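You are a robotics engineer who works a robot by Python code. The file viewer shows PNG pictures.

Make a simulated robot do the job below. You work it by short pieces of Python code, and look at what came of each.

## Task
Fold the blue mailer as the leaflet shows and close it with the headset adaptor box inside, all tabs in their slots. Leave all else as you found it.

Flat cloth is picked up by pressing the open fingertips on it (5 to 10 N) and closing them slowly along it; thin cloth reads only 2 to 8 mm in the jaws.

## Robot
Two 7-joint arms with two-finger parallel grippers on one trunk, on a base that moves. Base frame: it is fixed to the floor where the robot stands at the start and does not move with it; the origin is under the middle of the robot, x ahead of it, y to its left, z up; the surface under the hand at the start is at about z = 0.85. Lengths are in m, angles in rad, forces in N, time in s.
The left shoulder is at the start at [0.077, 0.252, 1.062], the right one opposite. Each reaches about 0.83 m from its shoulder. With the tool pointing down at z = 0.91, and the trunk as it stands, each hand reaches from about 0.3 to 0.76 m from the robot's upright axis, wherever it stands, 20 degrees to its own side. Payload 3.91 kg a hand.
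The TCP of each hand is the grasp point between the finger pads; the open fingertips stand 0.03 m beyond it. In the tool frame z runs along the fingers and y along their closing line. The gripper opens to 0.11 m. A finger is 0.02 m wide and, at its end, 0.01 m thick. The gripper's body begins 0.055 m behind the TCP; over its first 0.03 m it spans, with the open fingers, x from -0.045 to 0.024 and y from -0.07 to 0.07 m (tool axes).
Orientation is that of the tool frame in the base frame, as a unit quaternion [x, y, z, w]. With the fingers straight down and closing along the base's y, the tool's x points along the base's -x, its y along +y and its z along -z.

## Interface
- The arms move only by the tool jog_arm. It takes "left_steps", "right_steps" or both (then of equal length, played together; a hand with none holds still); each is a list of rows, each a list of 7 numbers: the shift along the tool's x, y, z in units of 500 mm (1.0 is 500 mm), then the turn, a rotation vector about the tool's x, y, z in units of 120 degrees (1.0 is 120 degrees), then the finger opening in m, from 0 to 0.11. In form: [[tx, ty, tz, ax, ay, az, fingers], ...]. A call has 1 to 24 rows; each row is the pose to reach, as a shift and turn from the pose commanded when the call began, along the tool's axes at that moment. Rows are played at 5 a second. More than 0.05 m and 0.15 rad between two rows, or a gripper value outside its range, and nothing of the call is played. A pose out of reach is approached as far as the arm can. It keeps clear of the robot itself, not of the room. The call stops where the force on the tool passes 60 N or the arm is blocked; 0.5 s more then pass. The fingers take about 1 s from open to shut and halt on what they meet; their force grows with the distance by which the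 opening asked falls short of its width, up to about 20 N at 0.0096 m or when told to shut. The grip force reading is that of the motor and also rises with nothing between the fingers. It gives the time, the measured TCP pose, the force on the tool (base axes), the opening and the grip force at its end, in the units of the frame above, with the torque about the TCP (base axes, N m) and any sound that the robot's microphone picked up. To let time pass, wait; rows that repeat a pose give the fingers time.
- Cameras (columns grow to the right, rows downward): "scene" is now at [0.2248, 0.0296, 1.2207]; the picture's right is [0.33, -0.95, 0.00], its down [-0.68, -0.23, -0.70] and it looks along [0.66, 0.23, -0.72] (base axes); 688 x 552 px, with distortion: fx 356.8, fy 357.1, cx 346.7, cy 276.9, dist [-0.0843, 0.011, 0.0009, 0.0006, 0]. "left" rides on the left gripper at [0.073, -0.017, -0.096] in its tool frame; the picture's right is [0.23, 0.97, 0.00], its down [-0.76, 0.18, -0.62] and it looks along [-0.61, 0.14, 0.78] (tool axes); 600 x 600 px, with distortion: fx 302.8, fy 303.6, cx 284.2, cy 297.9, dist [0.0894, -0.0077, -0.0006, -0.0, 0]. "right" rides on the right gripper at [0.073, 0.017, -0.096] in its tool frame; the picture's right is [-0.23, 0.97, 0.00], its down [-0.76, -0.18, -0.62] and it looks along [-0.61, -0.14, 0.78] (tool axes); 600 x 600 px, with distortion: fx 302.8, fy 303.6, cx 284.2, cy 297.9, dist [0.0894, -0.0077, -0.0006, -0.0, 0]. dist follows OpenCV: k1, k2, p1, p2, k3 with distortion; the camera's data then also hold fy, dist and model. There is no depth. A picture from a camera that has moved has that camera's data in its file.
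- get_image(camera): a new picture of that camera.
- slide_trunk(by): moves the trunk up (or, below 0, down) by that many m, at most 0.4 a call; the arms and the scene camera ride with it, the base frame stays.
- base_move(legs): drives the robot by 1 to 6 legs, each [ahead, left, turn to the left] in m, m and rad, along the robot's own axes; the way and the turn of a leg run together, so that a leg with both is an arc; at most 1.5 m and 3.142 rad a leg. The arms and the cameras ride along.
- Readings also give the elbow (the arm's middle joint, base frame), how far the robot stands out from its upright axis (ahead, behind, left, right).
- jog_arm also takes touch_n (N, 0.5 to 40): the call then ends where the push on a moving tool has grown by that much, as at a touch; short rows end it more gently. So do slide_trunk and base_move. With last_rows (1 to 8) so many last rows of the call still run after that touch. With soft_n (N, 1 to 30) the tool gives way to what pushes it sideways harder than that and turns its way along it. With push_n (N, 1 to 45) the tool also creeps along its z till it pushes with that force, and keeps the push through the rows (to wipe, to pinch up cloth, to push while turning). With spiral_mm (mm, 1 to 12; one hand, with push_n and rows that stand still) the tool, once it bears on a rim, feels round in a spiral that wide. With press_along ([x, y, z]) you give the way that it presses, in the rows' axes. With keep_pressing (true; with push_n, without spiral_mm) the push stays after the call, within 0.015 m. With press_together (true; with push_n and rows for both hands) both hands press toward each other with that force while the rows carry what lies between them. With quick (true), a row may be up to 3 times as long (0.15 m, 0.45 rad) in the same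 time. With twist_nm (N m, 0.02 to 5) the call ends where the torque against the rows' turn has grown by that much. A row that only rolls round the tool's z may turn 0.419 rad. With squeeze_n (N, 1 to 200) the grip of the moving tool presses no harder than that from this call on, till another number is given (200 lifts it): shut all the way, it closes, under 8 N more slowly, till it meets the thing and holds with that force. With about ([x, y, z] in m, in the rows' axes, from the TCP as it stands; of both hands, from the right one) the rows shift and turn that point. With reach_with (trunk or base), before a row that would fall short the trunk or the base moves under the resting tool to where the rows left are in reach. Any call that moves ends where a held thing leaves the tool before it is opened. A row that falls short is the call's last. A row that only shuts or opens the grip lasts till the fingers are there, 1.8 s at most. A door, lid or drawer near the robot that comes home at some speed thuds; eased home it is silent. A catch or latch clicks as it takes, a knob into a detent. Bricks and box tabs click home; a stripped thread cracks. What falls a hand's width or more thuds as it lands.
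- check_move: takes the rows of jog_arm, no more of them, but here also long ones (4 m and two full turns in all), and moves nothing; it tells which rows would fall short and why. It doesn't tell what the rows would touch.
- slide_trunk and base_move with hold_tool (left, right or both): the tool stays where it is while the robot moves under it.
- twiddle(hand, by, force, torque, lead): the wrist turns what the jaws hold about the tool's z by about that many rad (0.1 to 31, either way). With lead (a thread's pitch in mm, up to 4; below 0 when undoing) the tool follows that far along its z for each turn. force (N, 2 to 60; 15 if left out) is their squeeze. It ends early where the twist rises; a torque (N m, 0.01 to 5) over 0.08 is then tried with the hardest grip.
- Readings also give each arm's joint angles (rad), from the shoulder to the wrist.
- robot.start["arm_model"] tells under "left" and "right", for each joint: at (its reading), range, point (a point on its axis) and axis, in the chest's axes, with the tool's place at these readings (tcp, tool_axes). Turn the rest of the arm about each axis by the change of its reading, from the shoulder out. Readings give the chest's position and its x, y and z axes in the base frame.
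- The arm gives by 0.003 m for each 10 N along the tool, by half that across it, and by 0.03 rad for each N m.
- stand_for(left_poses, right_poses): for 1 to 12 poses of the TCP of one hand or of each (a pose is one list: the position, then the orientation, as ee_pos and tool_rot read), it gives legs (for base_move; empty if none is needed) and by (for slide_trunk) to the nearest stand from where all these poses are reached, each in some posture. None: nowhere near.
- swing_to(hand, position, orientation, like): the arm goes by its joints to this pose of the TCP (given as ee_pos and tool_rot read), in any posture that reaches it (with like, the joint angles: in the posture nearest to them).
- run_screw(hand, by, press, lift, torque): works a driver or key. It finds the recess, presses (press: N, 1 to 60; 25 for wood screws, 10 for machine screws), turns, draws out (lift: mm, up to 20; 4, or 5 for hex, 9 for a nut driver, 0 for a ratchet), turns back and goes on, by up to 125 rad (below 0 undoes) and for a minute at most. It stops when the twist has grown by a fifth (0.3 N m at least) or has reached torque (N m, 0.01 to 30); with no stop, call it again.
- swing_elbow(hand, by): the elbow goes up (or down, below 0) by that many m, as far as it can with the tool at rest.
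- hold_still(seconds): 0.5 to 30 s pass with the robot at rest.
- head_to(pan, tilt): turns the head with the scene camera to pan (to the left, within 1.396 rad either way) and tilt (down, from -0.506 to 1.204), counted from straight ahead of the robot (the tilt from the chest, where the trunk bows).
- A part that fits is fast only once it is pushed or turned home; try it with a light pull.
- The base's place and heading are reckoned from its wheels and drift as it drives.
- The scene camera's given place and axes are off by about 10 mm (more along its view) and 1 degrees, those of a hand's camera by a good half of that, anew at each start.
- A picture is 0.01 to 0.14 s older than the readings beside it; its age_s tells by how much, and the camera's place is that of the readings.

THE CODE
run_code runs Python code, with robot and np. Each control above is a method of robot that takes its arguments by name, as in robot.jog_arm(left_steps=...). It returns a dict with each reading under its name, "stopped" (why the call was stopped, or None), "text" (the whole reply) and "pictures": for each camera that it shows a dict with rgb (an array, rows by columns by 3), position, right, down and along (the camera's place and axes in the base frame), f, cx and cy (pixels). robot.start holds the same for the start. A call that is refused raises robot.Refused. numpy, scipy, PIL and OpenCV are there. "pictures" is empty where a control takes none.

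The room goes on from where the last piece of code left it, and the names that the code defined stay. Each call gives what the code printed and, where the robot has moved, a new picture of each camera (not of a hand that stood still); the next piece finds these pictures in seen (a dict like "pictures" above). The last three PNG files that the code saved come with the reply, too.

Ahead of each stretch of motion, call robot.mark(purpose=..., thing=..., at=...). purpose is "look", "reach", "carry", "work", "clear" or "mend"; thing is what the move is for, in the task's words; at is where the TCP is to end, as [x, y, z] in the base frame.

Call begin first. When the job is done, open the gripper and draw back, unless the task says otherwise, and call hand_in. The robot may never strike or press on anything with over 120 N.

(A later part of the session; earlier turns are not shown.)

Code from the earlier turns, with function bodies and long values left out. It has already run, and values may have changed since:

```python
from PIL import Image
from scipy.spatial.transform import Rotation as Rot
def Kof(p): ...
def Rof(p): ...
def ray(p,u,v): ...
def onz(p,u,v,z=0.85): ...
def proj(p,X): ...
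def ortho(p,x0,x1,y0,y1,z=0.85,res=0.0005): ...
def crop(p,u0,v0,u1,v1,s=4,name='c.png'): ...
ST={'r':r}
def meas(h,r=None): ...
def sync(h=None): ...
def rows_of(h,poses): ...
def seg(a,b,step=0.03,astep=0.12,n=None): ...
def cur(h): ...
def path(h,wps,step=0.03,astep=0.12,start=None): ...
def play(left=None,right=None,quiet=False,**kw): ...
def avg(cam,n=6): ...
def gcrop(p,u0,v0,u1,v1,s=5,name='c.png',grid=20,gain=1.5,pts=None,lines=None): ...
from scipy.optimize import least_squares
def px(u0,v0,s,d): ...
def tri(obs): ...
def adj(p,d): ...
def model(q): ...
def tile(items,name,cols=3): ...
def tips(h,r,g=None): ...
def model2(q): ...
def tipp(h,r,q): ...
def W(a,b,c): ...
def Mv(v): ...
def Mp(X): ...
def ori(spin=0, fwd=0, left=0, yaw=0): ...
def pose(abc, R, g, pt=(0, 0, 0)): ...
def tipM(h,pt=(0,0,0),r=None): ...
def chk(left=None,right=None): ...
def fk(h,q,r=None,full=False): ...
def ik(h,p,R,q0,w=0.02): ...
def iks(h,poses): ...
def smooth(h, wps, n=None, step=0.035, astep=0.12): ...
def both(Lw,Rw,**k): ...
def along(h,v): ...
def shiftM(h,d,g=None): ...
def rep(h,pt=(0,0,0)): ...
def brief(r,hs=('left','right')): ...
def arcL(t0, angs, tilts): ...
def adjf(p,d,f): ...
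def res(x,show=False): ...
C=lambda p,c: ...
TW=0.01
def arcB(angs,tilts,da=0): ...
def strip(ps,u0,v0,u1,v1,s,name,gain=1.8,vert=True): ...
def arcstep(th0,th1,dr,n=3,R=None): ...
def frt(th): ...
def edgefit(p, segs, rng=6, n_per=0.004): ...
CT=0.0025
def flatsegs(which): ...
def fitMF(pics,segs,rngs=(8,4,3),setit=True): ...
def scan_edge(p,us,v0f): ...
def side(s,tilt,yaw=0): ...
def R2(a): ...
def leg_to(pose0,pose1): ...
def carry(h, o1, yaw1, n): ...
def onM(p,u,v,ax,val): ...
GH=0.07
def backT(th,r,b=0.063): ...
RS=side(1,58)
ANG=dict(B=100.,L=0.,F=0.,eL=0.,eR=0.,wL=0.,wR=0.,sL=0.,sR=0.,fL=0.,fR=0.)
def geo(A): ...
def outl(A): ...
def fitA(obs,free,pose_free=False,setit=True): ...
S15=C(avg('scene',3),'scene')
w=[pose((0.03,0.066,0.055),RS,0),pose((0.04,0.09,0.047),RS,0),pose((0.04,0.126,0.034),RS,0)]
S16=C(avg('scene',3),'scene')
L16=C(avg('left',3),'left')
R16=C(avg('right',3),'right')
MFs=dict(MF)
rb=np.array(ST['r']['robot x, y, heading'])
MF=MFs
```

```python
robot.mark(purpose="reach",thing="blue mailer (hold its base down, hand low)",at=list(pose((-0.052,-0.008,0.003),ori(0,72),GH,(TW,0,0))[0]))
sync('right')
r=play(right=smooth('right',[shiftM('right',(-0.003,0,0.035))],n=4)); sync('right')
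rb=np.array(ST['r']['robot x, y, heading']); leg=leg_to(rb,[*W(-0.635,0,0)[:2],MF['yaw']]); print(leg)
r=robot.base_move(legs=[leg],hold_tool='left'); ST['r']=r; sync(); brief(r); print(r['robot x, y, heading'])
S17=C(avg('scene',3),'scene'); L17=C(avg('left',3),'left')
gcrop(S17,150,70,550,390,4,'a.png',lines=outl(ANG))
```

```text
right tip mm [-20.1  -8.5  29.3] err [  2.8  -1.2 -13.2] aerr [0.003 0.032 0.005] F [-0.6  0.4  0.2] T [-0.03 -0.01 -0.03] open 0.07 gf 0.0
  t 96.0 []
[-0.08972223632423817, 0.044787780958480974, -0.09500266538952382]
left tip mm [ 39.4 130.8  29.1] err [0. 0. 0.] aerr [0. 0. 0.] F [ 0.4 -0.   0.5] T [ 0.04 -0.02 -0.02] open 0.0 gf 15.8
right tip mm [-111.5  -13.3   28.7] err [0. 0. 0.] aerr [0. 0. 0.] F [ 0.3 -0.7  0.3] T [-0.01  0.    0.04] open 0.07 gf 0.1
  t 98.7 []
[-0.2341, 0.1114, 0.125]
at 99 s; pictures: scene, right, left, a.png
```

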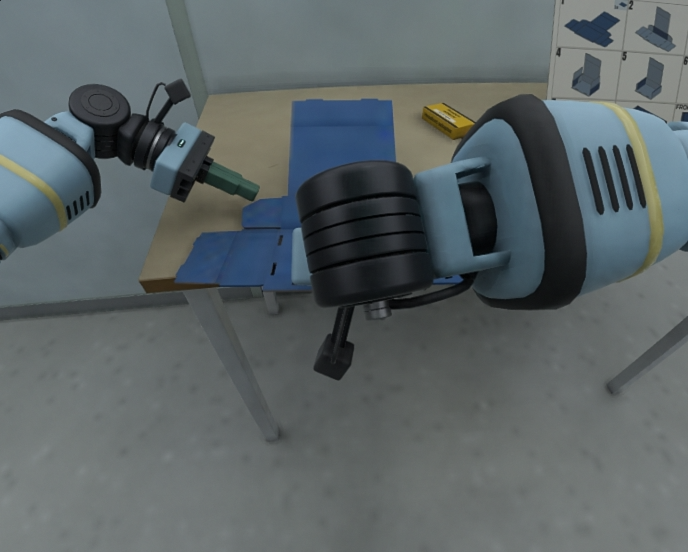

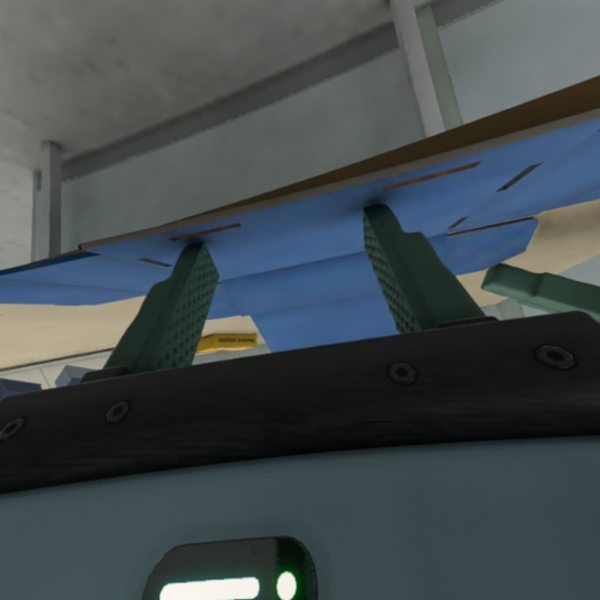

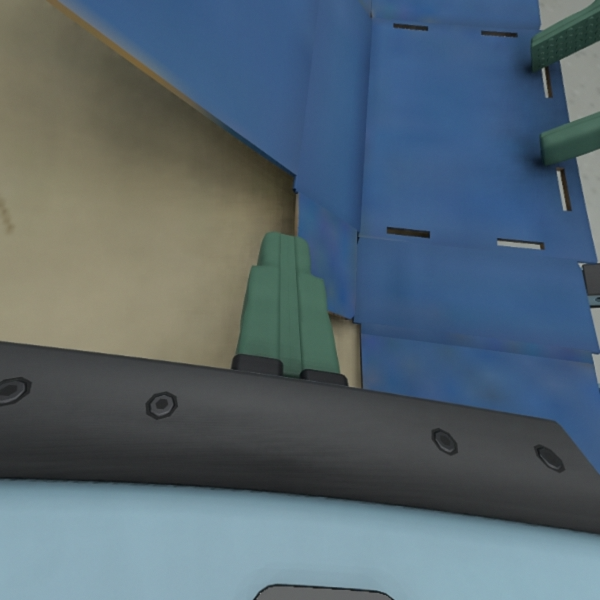

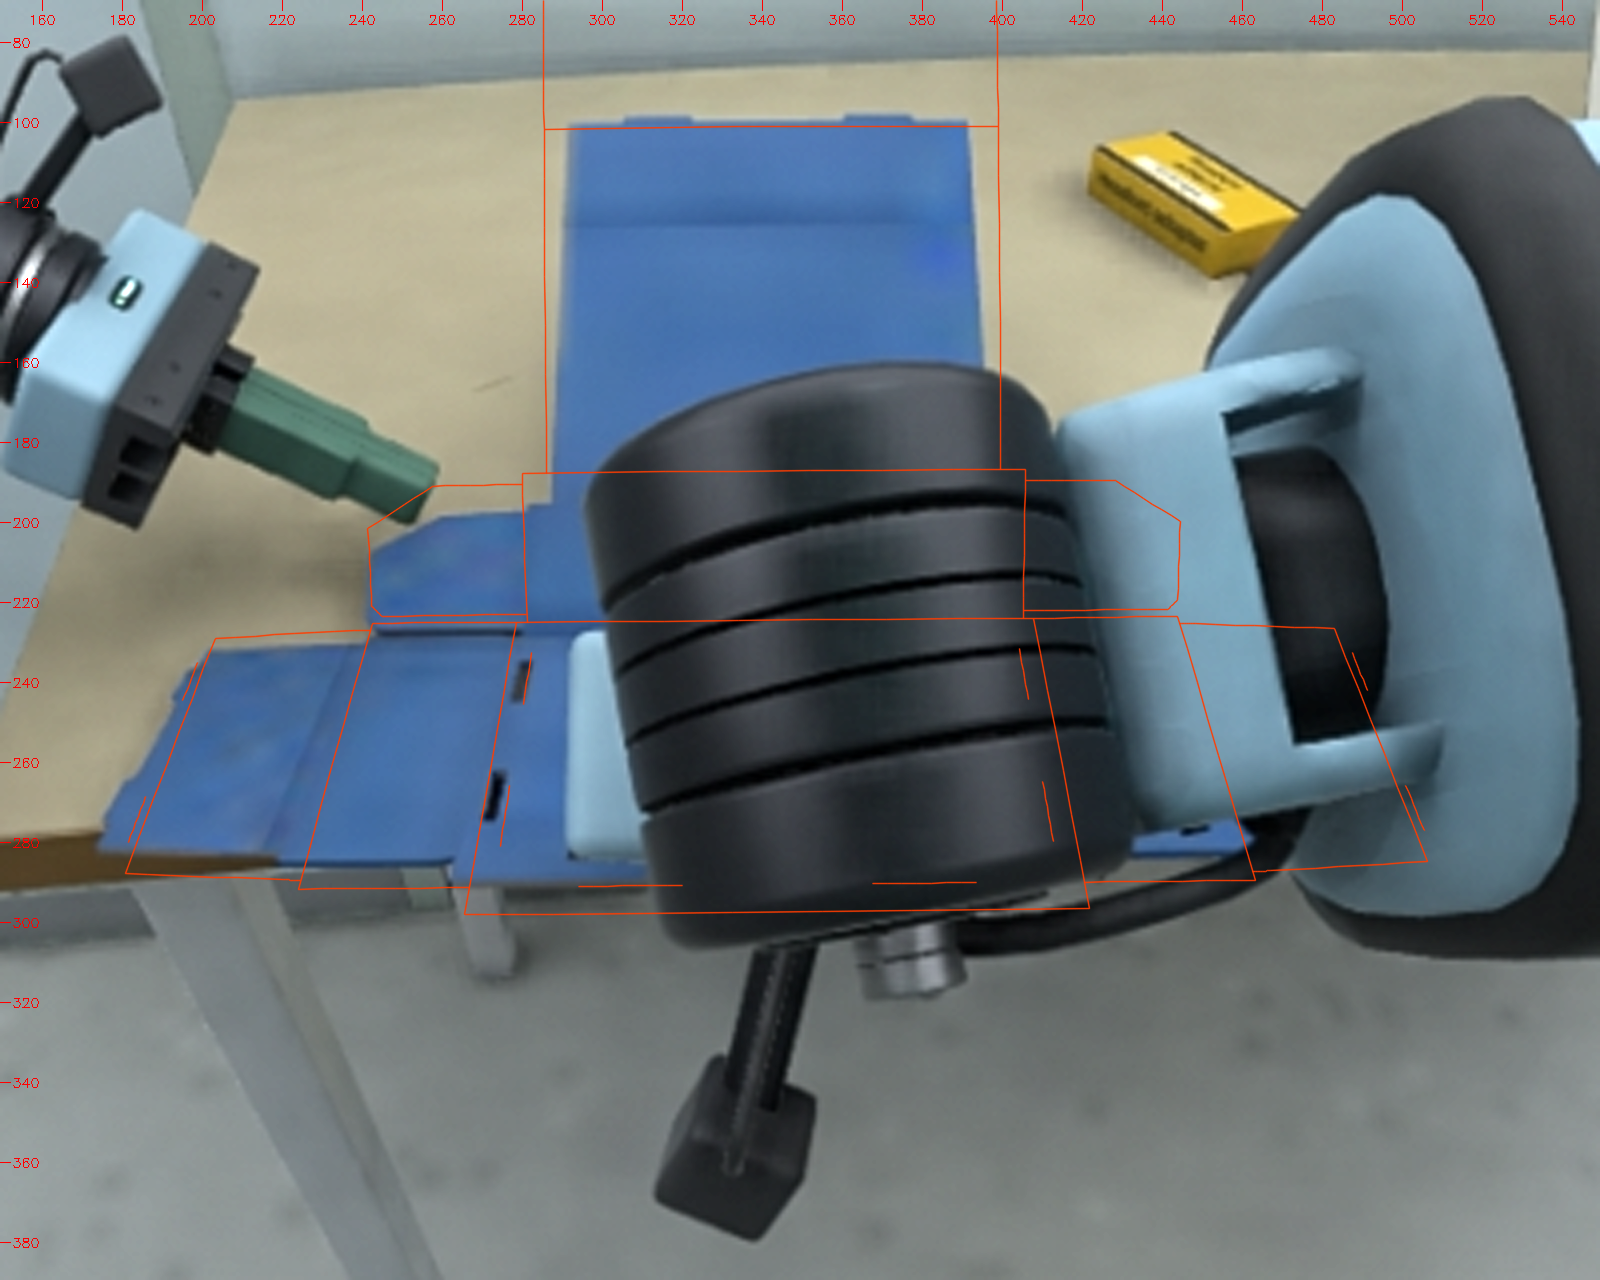

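```python
def fitA(obs,free,pose_free=False,setit=True,pitch=False):
    x0=[ANG[k] for k in free]+[0,0,0,0]; nf=len(free)
    def f(x):
        A=dict(ANG); A.update(zip(free,x)); P=geo(A); dx=x[nf:]
        Rz=Rot.from_euler('z',MF['yaw']+np.radians(dx[2]))*Rot.from_euler('y',dx[3],degrees=True); e=[]
        for p,o in obs: e+=list((proj(p,[MF['o']+[dx[0]/1000,dx[1]/1000,0]+Rz.apply(P[k]) for k in o])-np.array(list(o.values()))).ravel())
        return np.r_[e,dx[:3]*(0.01 if pose_free else 100),dx[3]*(0.01 if pitch else 100)]
    s=least_squares(f,x0,loss='soft_l1',f_scale=1.5); print({k:round(float(v),1) for k,v in zip(list(free)+['dx','dy','dyaw','pitch'],s.x)},'res',np.round(s.fun[:-4],1))
    if setit:
        ANG.update(zip(free,s.x))
        if pose_free: MF['o']=MF['o']+[s.x[nf]/1000,s.x[nf+1]/1000,0]; MF['yaw']+=np.radians(s.x[nf+2])
oS17=px(150,70,4,dict(L_lF=(570,124),R_lF=(967,121),L_lc=(565,225),R_lc=(973,222),L_lr=(552,504),L_eOF=(371,556),L_eC=(445,517),L_fFO=(207,647),L_fNO=(98,851),L_bN=(453,880),L_s2f=(523,660),L_s1n=(491,820)))
oL17=dict(L_lr=(295,176),L_sh=(297,190),L_bc=(359,234),L_s2f=(388,230.5),L_s2n=(430,234),L_s1f=(497,242),L_s1n=(544,246),R_s2f=(393,26),R_s2n=(428,28),R_s1f=(481,33),R_s1n=(518,35),L_bN=(596,261))
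fitA([(S17,oS17),(L17,oL17)],['B','L','F'],True,True,True); print(MF)
```

```text
{'B': 35.6, 'L': -0.3, 'F': 0.2, 'dx': -11.5, 'dy': 1.1, 'dyaw': 0.2, 'pitch': 8.2} res [-2.   0.1 -0.9 -0.  -1.9  0.2 -0.7 -0.1 -1.5  1.  -1.2  0.2 -2.9  0.6 -1.9  2.7 -2.   3.3 -2.8  5.  -0.7  2.2 -2.4  4.7 -0.5 -3.  -4.3 -2.2  0.
 -2.9 -1.4 -1.2  0.8  0.5 -0.2 -0.2 -0.4  0.8  0.7 -5.1  1.3 -3.   0.7 -2.6  0.1 -1.4 -0.4  2.5]
{'o': array([0.3788, 0.1875, 0.85  ]), 'yaw': np.float64(0.12029580803312626)}
at 99 s; pictures: none, as the robot has not moved
```

```python
sync(); RH=ori(0,72); RS=side(1,58)
Rw=[pose((-0.085,-0.008,0.019),ori(0,55),GH,(TW,0,0)),pose((-0.05,-0.006,0.011),RH,GH,(TW,0,0)),pose((-0.05,-0.006,0.002),RH,GH,(TW,0,0))]
Lw=[pose((0.085,0.125,0.028),RS,0),pose((0.095,0.105,0.022),RS,0)]
b=both(Lw,Rw,step=0.02); chk(**b); r=play(**b)
r=play(right=[cur('right')]*4,push_n=20,press_along=along('right',(0,0,-1)),keep_pressing=True); sync('right'); rep('right',(TW,0,0))
print(np.round(Mp(r['right_elbow']),3),r['right_joint angles'])
S18=C(avg('scene',3),'scene'); L18=C(avg('left',3),'left')
gcrop(S18,150,50,550,370,4,'a.png',lines=outl(ANG)); gcrop(L18,300,0,600,420,3,'b.png',lines=outl(ANG)[:2])
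```

```text
every row is in reach
left tip mm [ 92.4 105.7  22.7] err [-2.5  0.7  0.8] aerr [ 0.004  0.001 -0.001] F [0.3 0.4 0.8] T [ 0.01 -0.01  0.  ] open 0.0 gf 16.3
right tip mm [-47.9  -5.5  13.2] err [-1.   0.4  1.6] aerr [ 0.001 -0.001  0.004] F [-0.2  1.1  1.9] T [-0.02 -0.05  0.01] open 0.07 gf 0.1
  t 100.8 []
right tip mm [-49.   -5.5  12.9] err [-2.3  0.5  0.6] aerr [ 0.002 -0.026  0.001] F [ 0.2 -0.5 17.5] T [-0.12 -0.48 -0.02] open 0.07 gf 0.2
  t 101.8 []
right tip [-51.9  -5.5   3.3] F(M) [ 0.2 -0.5 17.5] T(M) [-0.12 -0.48 -0.02] open 0.07
[-0.213 -0.263  0.234] [2.276, 0.117, -2.124, 1.99, -2.84, 1.66, -0.963]
at 102 s; pictures: scene, right, left, a.png, b.png
```

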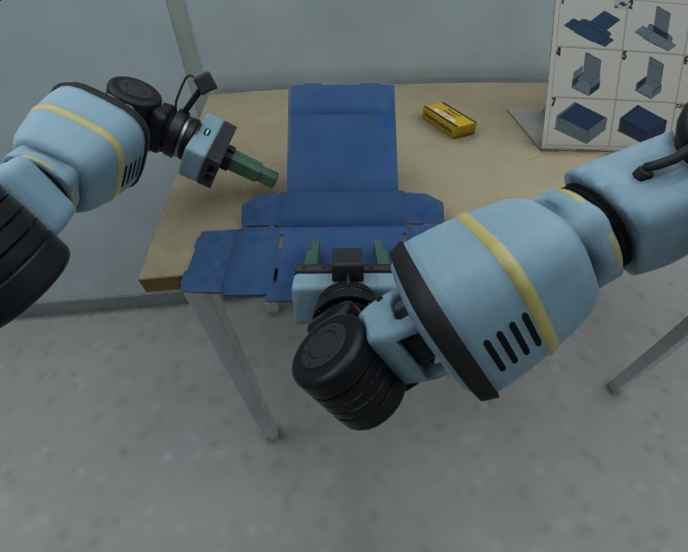

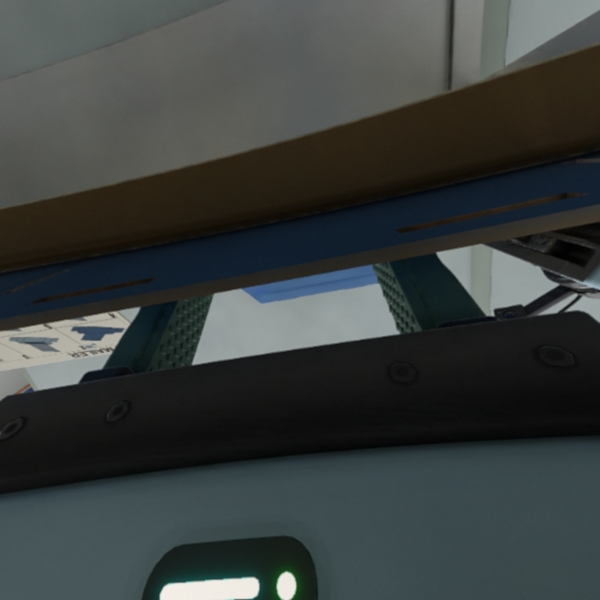

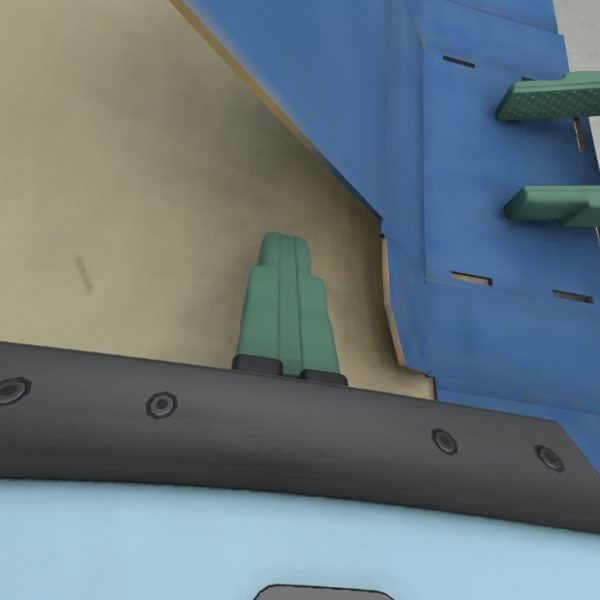

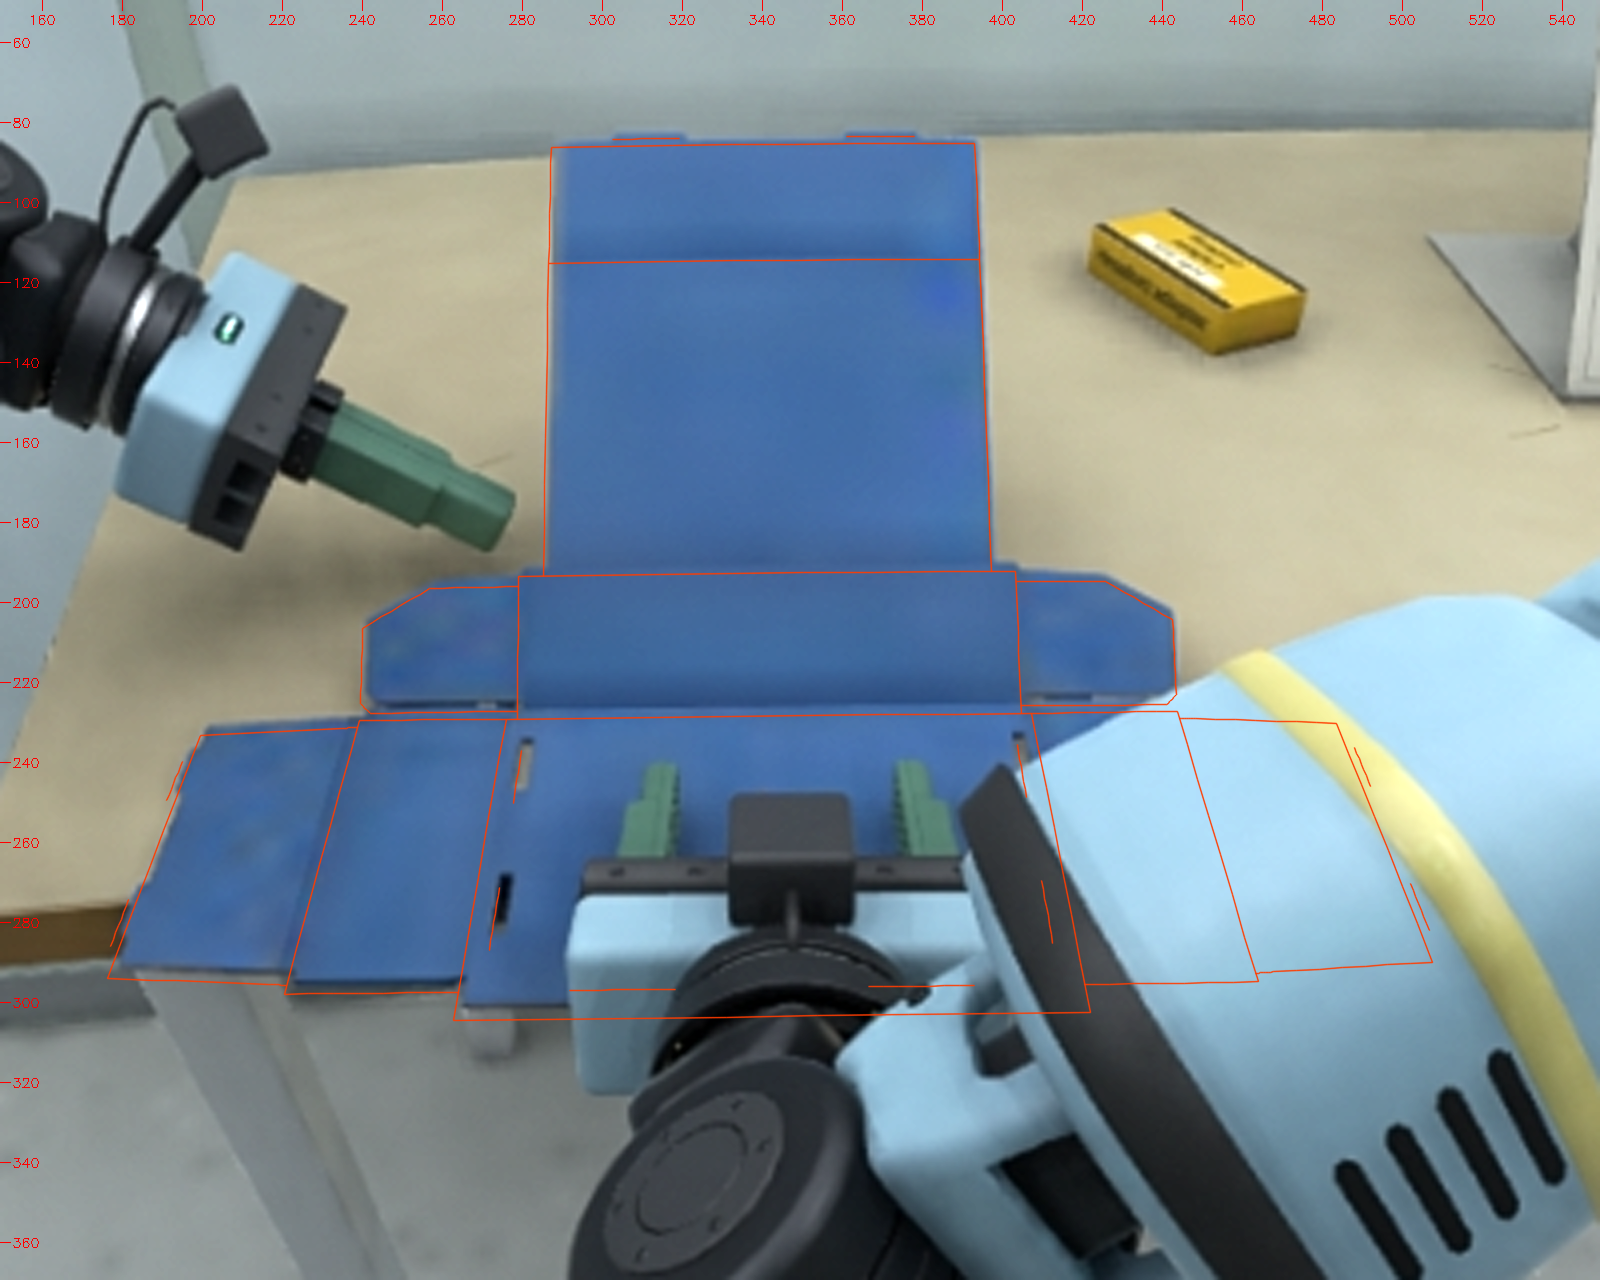

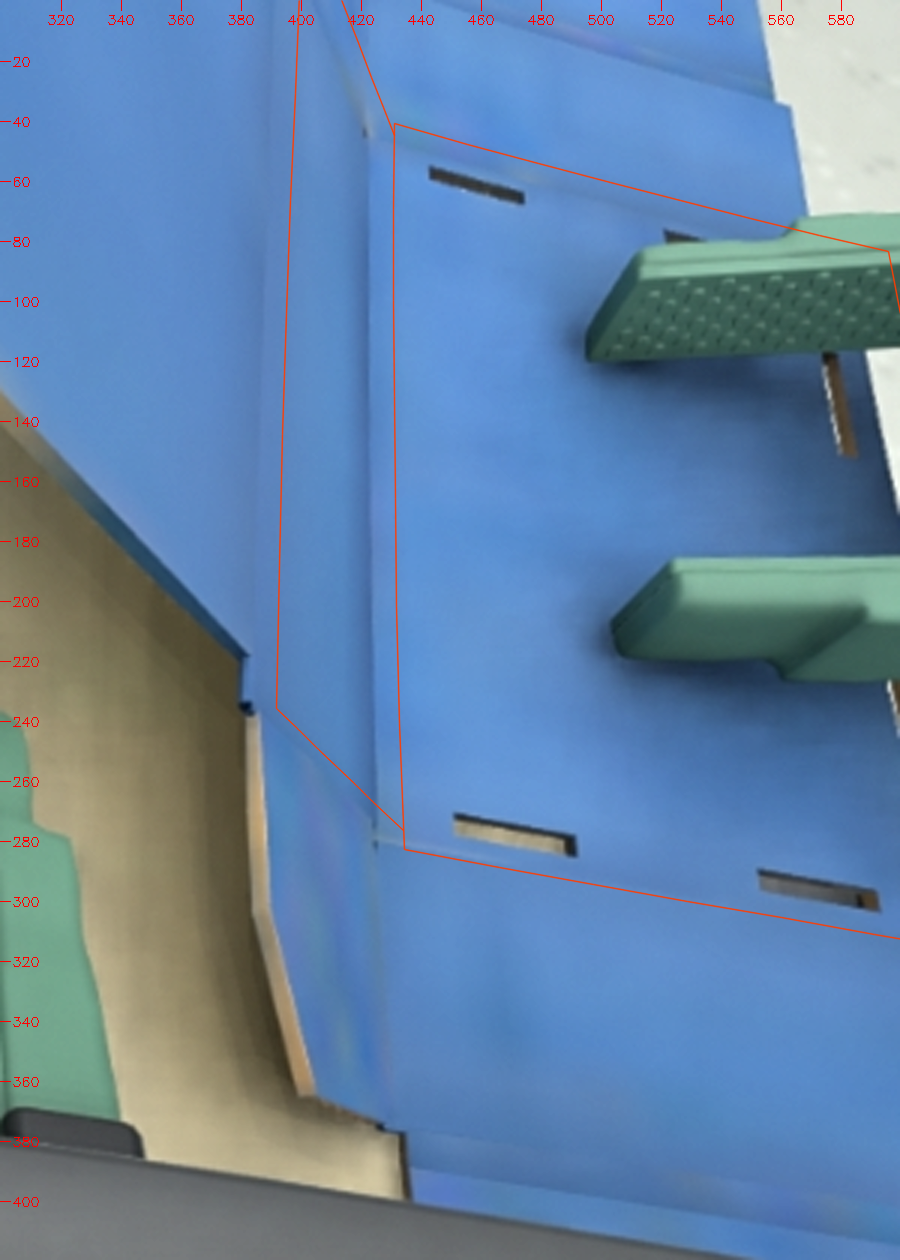

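```python
oS18=px(150,50,4,dict(L_lF=(553,141),R_lF=(978,140),L_lr=(548,569),R_lr=(997,562),L_eOF=(363,620),R_eOF=(1175,611),L_fFO=(207,726),L_fNO=(122,967),L_bN=(463,1003),L_s2f=(528,738),L_s1n=(501,924)))
oL18=px(300,0,3,dict(L_lr=(248,654),L_bc=(376,832),L_s2f=(454,825),L_s2n=(576,847),L_s1f=(758,878),L_s1n=(879,901),R_s2f=(429,172),R_s2n=(524,198),L_eOF=(315,1095)))
fitA([(S18,oS18),(L18,oL18)],['B','L'],True,True); print(MF)
robot.mark(purpose="clear",thing="blue mailer (room for its lid)",at=list(meas('right')[0]))
r=robot.swing_elbow(hand='right',by=-0.16); ST['r']=r; sync(); brief(r); print(np.round(Mp(r['right_elbow']),3),r['right_joint angles'])
print(np.round([Mp(p) for p in fk('right',r['right_joint angles'],full=True)[2]],3))
```

```text
{'B': 37.5, 'L': -3.0, 'dx': 6.8, 'dy': 0.8, 'dyaw': 0.3, 'pitch': -0.0} res [-0.8  0.4 -2.1 -0.5 -1.2 -1.3 -2.  -1.1  0.3 -0.8 -1.7 -1.4 -0.8 -0.2 -1.8 -0.8 -1.2 -0.  -1.2 -0.  -1.9  2.5  0.4 -2.4 -1.4 -2.4 -0.5 -0.8  1.6
 -0.5  2.6 -0.1  4.  -0.5  0.1 -5.3  1.8 -5.  -4.5  1.4]
{'o': array([0.3856, 0.1884, 0.85  ]), 'yaw': np.float64(0.125926520080111)}
left tip mm [ 84.6 103.1  23.3] err [0. 0. 0.] aerr [0. 0. 0.] F [ 0.   0.  -0.7] T [0.02 0.01 0.  ] open 0.0 gf 15.6
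right tip mm [-55.8  -5.   12.9] err [0. 0. 0.] aerr [0. 0. 0.] F [ 0.7 -0.4 20.9] T [-0.18 -0.55 -0.01] open 0.07 gf 0.0
  t 102.9 ['right hand out of reach, approached as far as the arm can: row 1']
[-0.217 -0.266  0.228] [2.257, 0.133, -2.098, 1.995, -2.861, 1.672, -0.995]
[[-0.552 -0.18   0.204]
 [-0.552 -0.25   0.204]
 [-0.454 -0.263  0.215]
 [-0.219 -0.268  0.227]
 [-0.214 -0.179  0.176]
 [-0.266 -0.005  0.074]
 [-0.213 -0.005  0.058]]
at 103 s; pictures: scene
```

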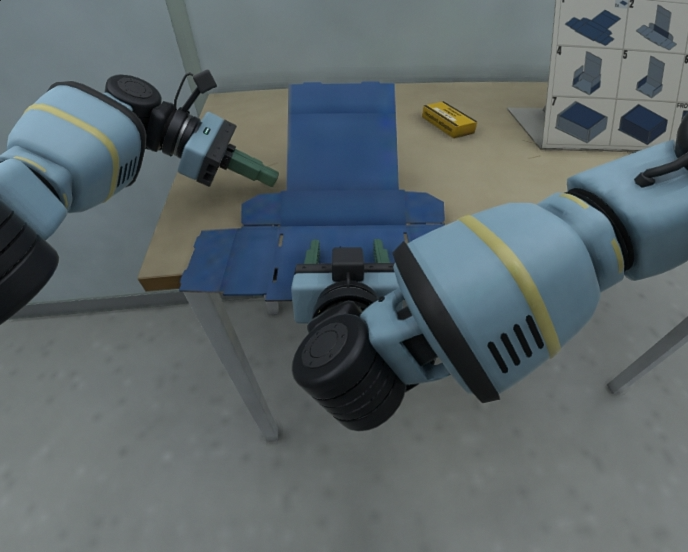

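```python
RS=side(1,58); PC=(-0.01,0.009,0)
def backC(th,r,b=0.066):
    t=np.radians(th); return (r*np.cos(t)+0.0025*np.sin(t),b,CT+r*np.sin(t)-0.0025*np.cos(t))
w=[pose((0.082,0.063,0.024),RS,0)]+[pose(backT(th,r_),RS,0) for th,r_ in ((45,0.08),(60,0.072),(75,0.062),(90,0.054))]+[pose(backC(th,0.045),RS,0,PC) for th in (105,115,125,133,142)]
robot.mark(purpose="work",thing="blue mailer (over-fold the back wall)",at=list(w[-1][0]))
r=play(left=smooth('left',w,step=0.012),touch_n=14); brief(r,['right'])
for k in range(2):
    r=robot.hold_still(seconds=1.0); ST['r']=r; rep('left',PC)
S19=C(avg('scene',2),'scene'); L19=C(avg('left',2),'left')
```

```text
left tip mm [-22.   61.2  42.6] err [2.8 0.6 1.8] aerr [-0.003 -0.004  0.001] F [0.3 0.1 4.2] T [-0.09  0.02 -0.01] open 0.0 gf 15.5
  t 109.8 []
right tip mm [-55.6  -5.3  12.9] err [ 0.2 -0.2  0. ] aerr [-0.002  0.    -0.001] F [-0.1  0.4 19.2] T [-0.13 -0.49  0.03] open 0.07 gf 0.1
  t 109.8 []
left tip [-31.3  66.4  33.6] F(M) [ 1.1 -0.2  3.3] T(M) [-0.09  0.02  0.01] open 0.0
left tip [-31.3  66.4  33.6] F(M) [0.  0.3 3.4] T(M) [-0.06  0.05 -0.02] open 0.0
at 112 s; pictures: scene, left
```

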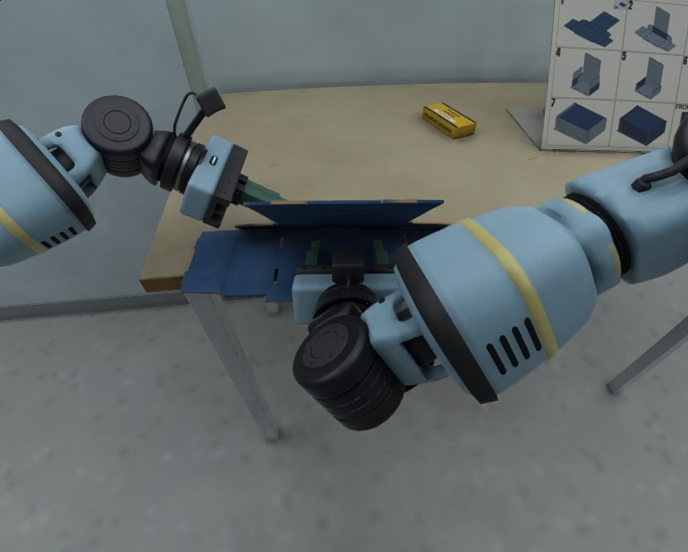

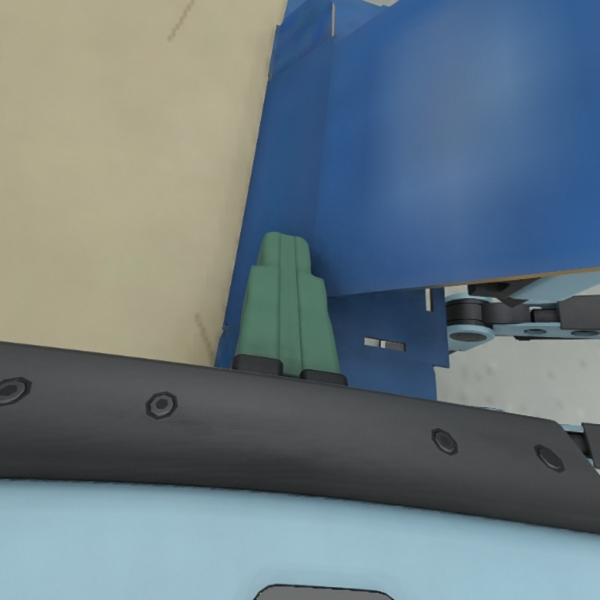

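```python
ANG.update(B=135,L=0)
fitA([(S19,dict(L_lF=(243,203),R_lF=(443,201)))],['B'])
gcrop(S19,150,150,550,370,4,'a.png',lines=outl(ANG))
```

```text
{'B': 134.7, 'dx': -0.0, 'dy': -0.0, 'dyaw': 0.0, 'pitch': -0.0} res [ 0.3  0.4 -2.8 -0.4]
at 112 s; pictures: a.png
```

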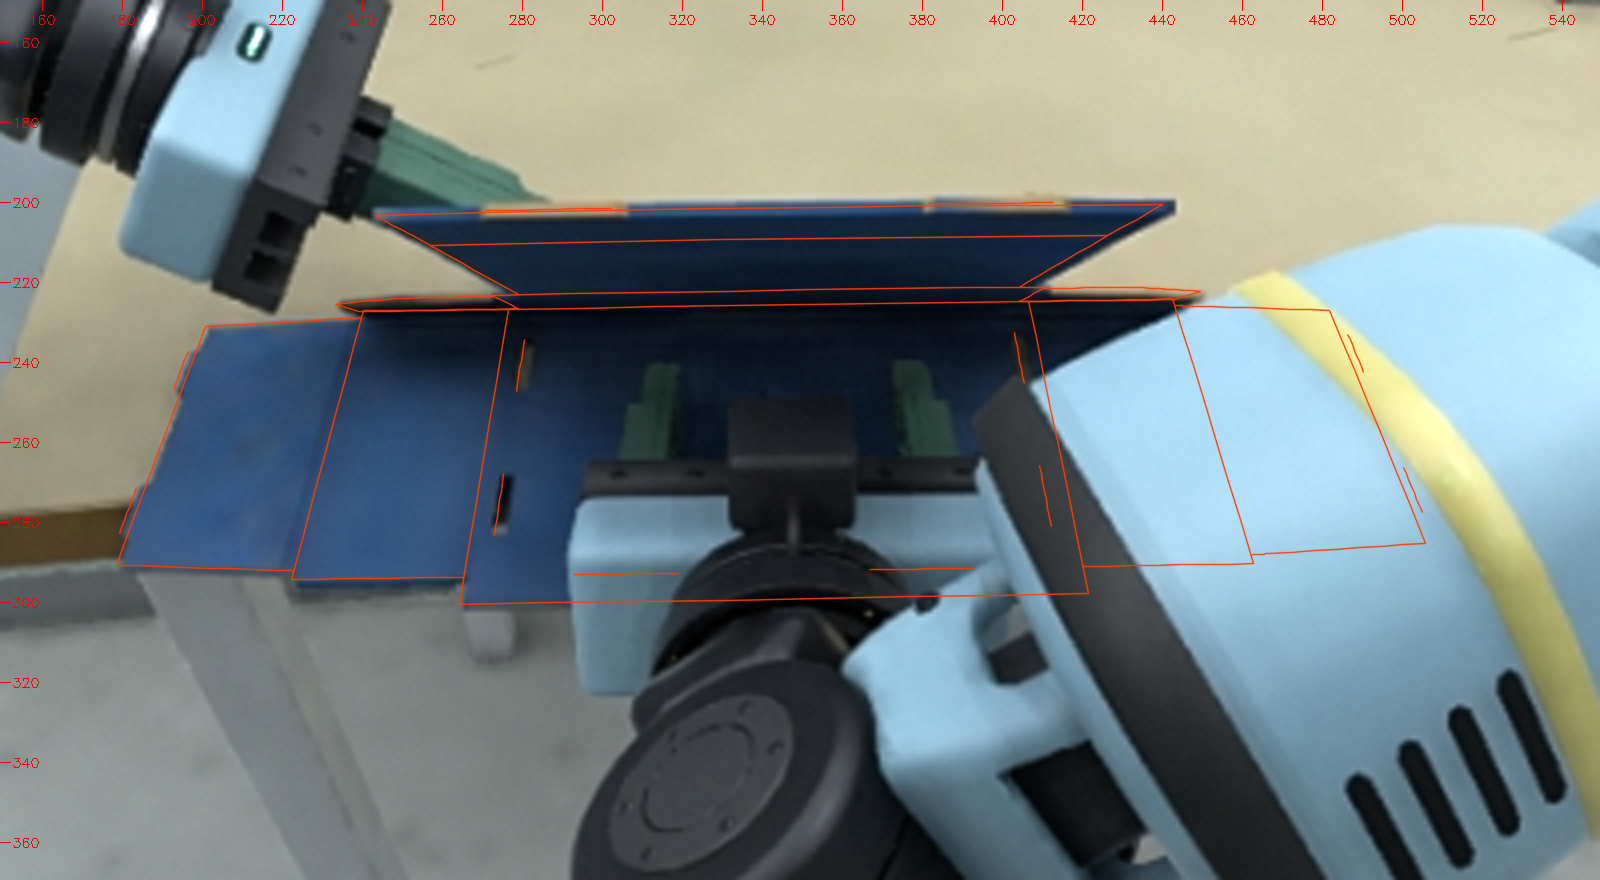

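```python
t=shiftM('left',(-0.0042,0,-0.005)); r=play(left=path('left',[t],0.003)+[t]*3,quiet=True); rep('left',PC)
S20=C(avg('scene',2),'scene'); gcrop(S20,220,170,470,280,5,'b.png',grid=10)
w=[pose(backC(th,0.046),RS,0,PC) for th in (125,105,88)]+[pose((0.04,0.075,0.04),RS,0),pose((0.045,0.105,0.032),RS,0),pose((0.045,0.128,0.026),RS,0)]
robot.mark(purpose="reach",thing="blue mailer (left ear)",at=list(w[-1][0]))
r=play(left=smooth('left',w,step=0.014))
S21=C(avg('scene',2),'scene'); L21=C(avg('left',2),'left')
```

```text
left tip [-34.9  67.8  30.9] F(M) [ 2.7 -0.3  5.9] T(M) [-0.13 -0.02  0.05] open 0.0
left tip mm [ 47.7 129.5  24.8] err [ 2.5  1.6 -1.3] aerr [-0.003 -0.005  0.005] F [-0.3  0.2 -0.2] T [-0.   -0.01 -0.03] open 0.0 gf 15.9
  t 116.8 []
at 117 s; pictures: scene, left, b.png
```

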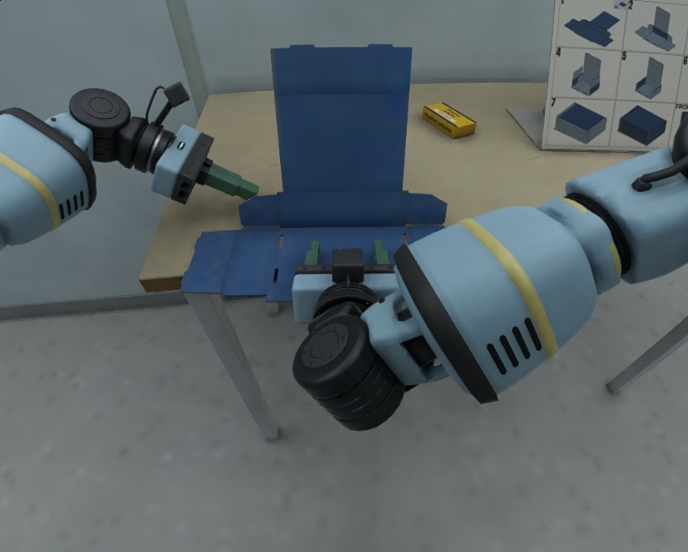

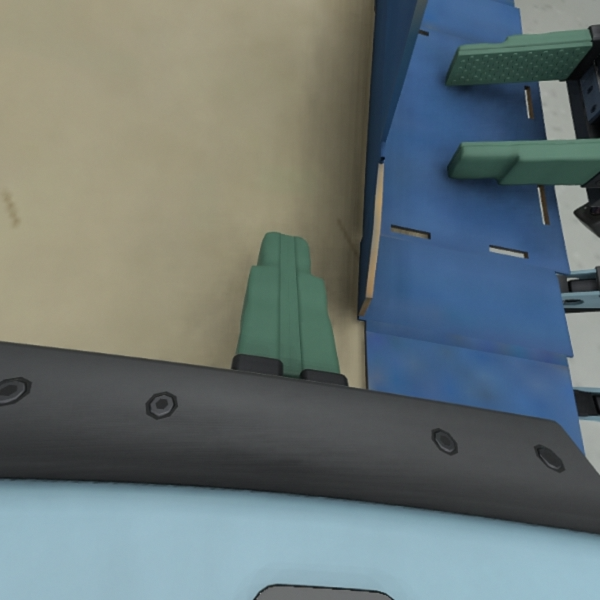

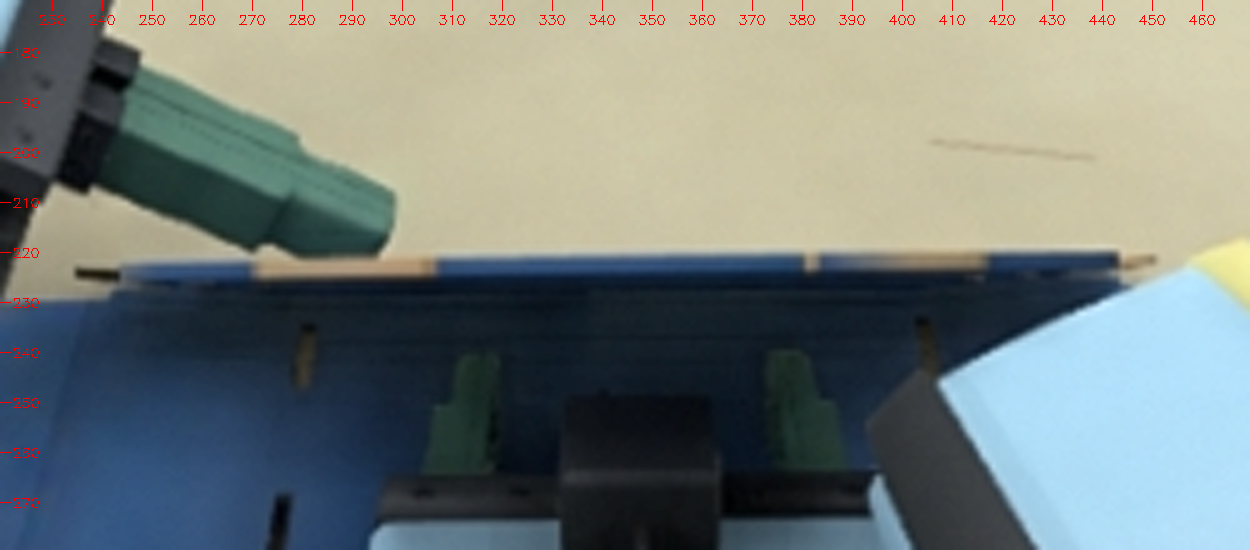

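```python
fitA([(S20,dict(L_lF=(244,225),R_lF=(443,223)))],['B'],setit=False)
ANG.update(B=70)
fitA([(S21,dict(L_lF=(271.5,48.5),R_lF=(412,47.5),L_lr=(283,192),R_lr=(403.5,191),L_eOF=(239,203),R_eOF=(447,202))),(L21,dict(L_sh=(385,158),L_eOF=(374,297)))],['B','L'])
print(L21['age_s'], np.abs(C(avg('scene',2),'scene')['rgb'].astype(int)-S21['rgb']).max())
```

```text
{'B': 139.3, 'dx': -0.0, 'dy': -0.0, 'dyaw': 0.0, 'pitch': -0.0} res [ 0.   0.4 -2.8 -0.5]
{'B': 77.4, 'L': -6.7, 'dx': -0.0, 'dy': -0.0, 'dyaw': -0.0, 'pitch': -0.0} res [-1.9  0.  -3.1 -0.4 -1.4  0.  -2.7 -0.6 -2.8  2.4 -0.8  0.5  1.  -2.7 -3.2  0.5]
0.079 4
at 117 s; pictures: none, as the robot has not moved
```

```python
w=[pose((0.04,0.10,0.034),RS,0),pose((0.038,0.064,0.042),RS,0),pose(backT(90,0.054),RS,0)]+[pose(backC(th,0.045),RS,0,PC) for th in (105,118,130)]
robot.mark(purpose="work",thing="blue mailer (over-fold the back wall)",at=list(pose(backC(160,0.045),RS,0,PC)[0]))
r=play(left=smooth('left',w,step=0.016))
sync('right')
Rw=[shiftM('right',(-0.002,0,0.018)),shiftM('right',(-0.02,-0.03,0.022),0.04),shiftM('right',(-0.03,-0.175,0.035),0.04)]
chk(right=Rw)
pr=smooth('right',Rw,step=0.035); l0=cur('left')
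pl=[l0]*(len(pr)-1)+[pose(backC(th,0.045),RS,0,PC) for th in (138,147,155,160,160,160)]
r=play(left=pl,right=pr); sync('right')
S22=C(avg('scene',2),'scene')
```

```text
left tip mm [-16.2  61.9  47.3] err [1.7 1.3 0. ] aerr [-0.008 -0.004  0.003] F [ 0.5 -0.7  3.3] T [-0.06 -0.01 -0.02] open 0.0 gf 15.6
  t 119.3 []
right hand would fall short: row 3 (row 3: joint 3, 5 at its end (1 is at the shoulder); short by 0.034 m and 0.0 rad; another posture of the arm reaches the last pose; with reach_with the robot looks for a place from which the rows are in reach)
left tip mm [-14.8  62.   46.1] err [17.6  1.4 17.3] aerr [-0.003 -0.001 -0.   ] F [ 0.1 -0.3  0.1] T [-0.02 -0.03  0.  ] open 0.0 gf 16.2
right tip mm [ -81.4 -145.9   38.7] err [ 4.4 34.4 -8.3] aerr [ 0.     0.032 -0.004] F [-0.6  0.5  0. ] T [ 0.01  0.02 -0.01] open 0.0405 gf 0.0
  t 121.6 ['right hand out of reach, approached as far as the arm can: row 7 (row 7: joint 3, 5 at its end (1 is at the shoulder); short by 0.013 m and 0.0 rad)']
at 122 s; pictures: scene, right, left
```

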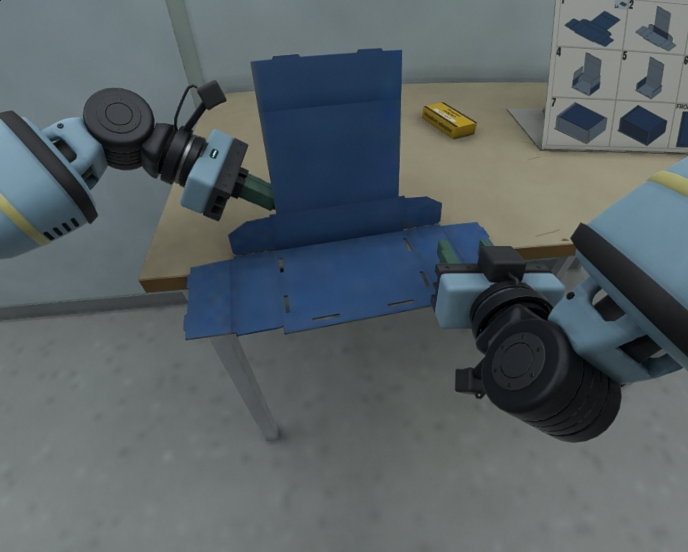

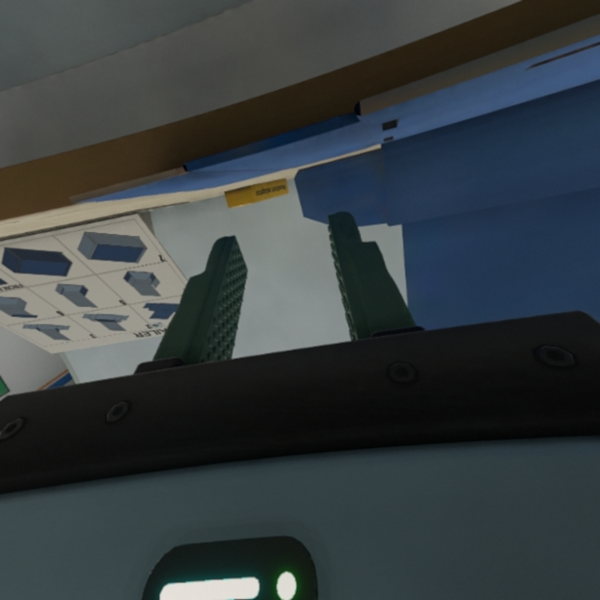

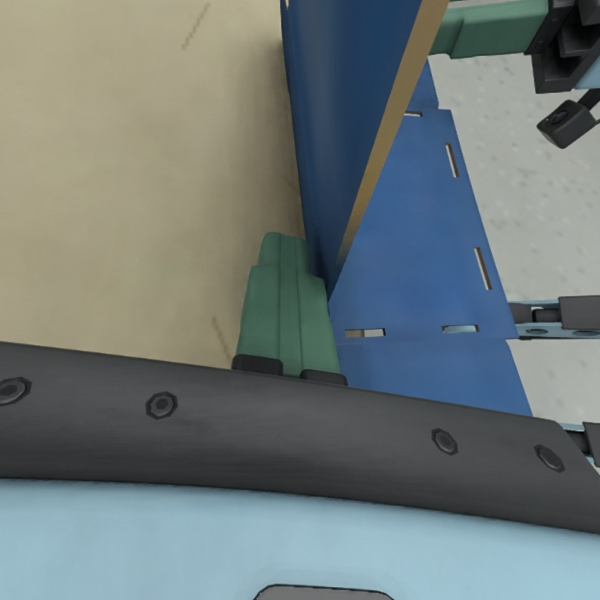

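```python
sync(); S22=C(avg('scene',3),'scene'); L22=C(avg('left',3),'left')
pe=scan_edge(S22,[145,155,165,175,500,520,540,560],lambda u:np.interp(u,[140,570],[280,243]))
E=np.array([onz(S22,u,v,0.85) for u,v in pe]); TE=np.polyfit(E[:,1],E[:,0],1); TYAW=-np.arctan(TE[0]); NE=TE[1]*np.cos(TYAW); print(TYAW,NE,np.round((np.polyval(TE,E[:,1])-E[:,0])*1000,1))
ANG.update(B=80,L=0)
fitA([(S22,dict(L_bN=(285,333),R_bN=(432,309),L_fNO=(184,338),L_lF=(251,62),R_lF=(402,50),L_eOF=(229,236),R_eOF=(441,204),L_fFO=(191,268),R_fFO=(480,222))),(L22,dict(L_bN=(517,338),R_bN=(452,110),L_s2f=(346,333),L_s2n=(384,332),L_s1f=(442,329),L_s1n=(479,328)))],['B','L'],True,True,True)
def edge_a(b): 
    d=MF['yaw']-TYAW; n0=(R2(-TYAW)@MF['o'][:2])[0]; return (NE-n0+b*np.sin(d))/np.cos(d)
print(MF,[round(edge_a(b),3) for b in (-0.2,-0.09,0,0.09,0.2)]); rep('left'); rep('right'); print(ST['r']['right_joint angles'])
gcrop(S22,130,30,560,370,3,'a.png',lines=outl(ANG))
```

```text
0.22239938626436367 0.34898126377721056 [ 0.8 -0.7 -0.8  1.4 -5.7  1.4  1.9  1.7]
{'B': 76.8, 'L': -2.4, 'dx': -30.7, 'dy': -2.7, 'dyaw': 11.3, 'pitch': -1.6} res [-1.3  3.  10.  -2.6  0.7  2.2 -0.   0.  -0.1  0.8 -1.6 -1.4  2.  -0.2 -0.9 -0.7 -2.2  1.2  0.9  0.7 -0.  -0.4 -1.3 -0.6  1.4 -1.  -0.6  0.4 -1.1
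  0.4]
{'o': array([0.3549, 0.1857, 0.85  ]), 'yaw': np.float64(0.32349553807928716)} [np.float64(-0.059), np.float64(-0.047), np.float64(-0.038), np.float64(-0.029), np.float64(-0.018)]
left tip [27.6 56.5 46.1] F(M) [-0.  -0.3  0.1] T(M) [-0.03 -0.02  0.  ] open 0.0
right tip [ -78.4 -134.3   38.7] F(M) [-0.5  0.6  0. ] T(M) [ 0.02  0.02 -0.01] open 0.0405
[2.681, 0.286, -2.553, 2.368, -2.869, 1.51, -0.609]
at 122 s; pictures: a.png
```

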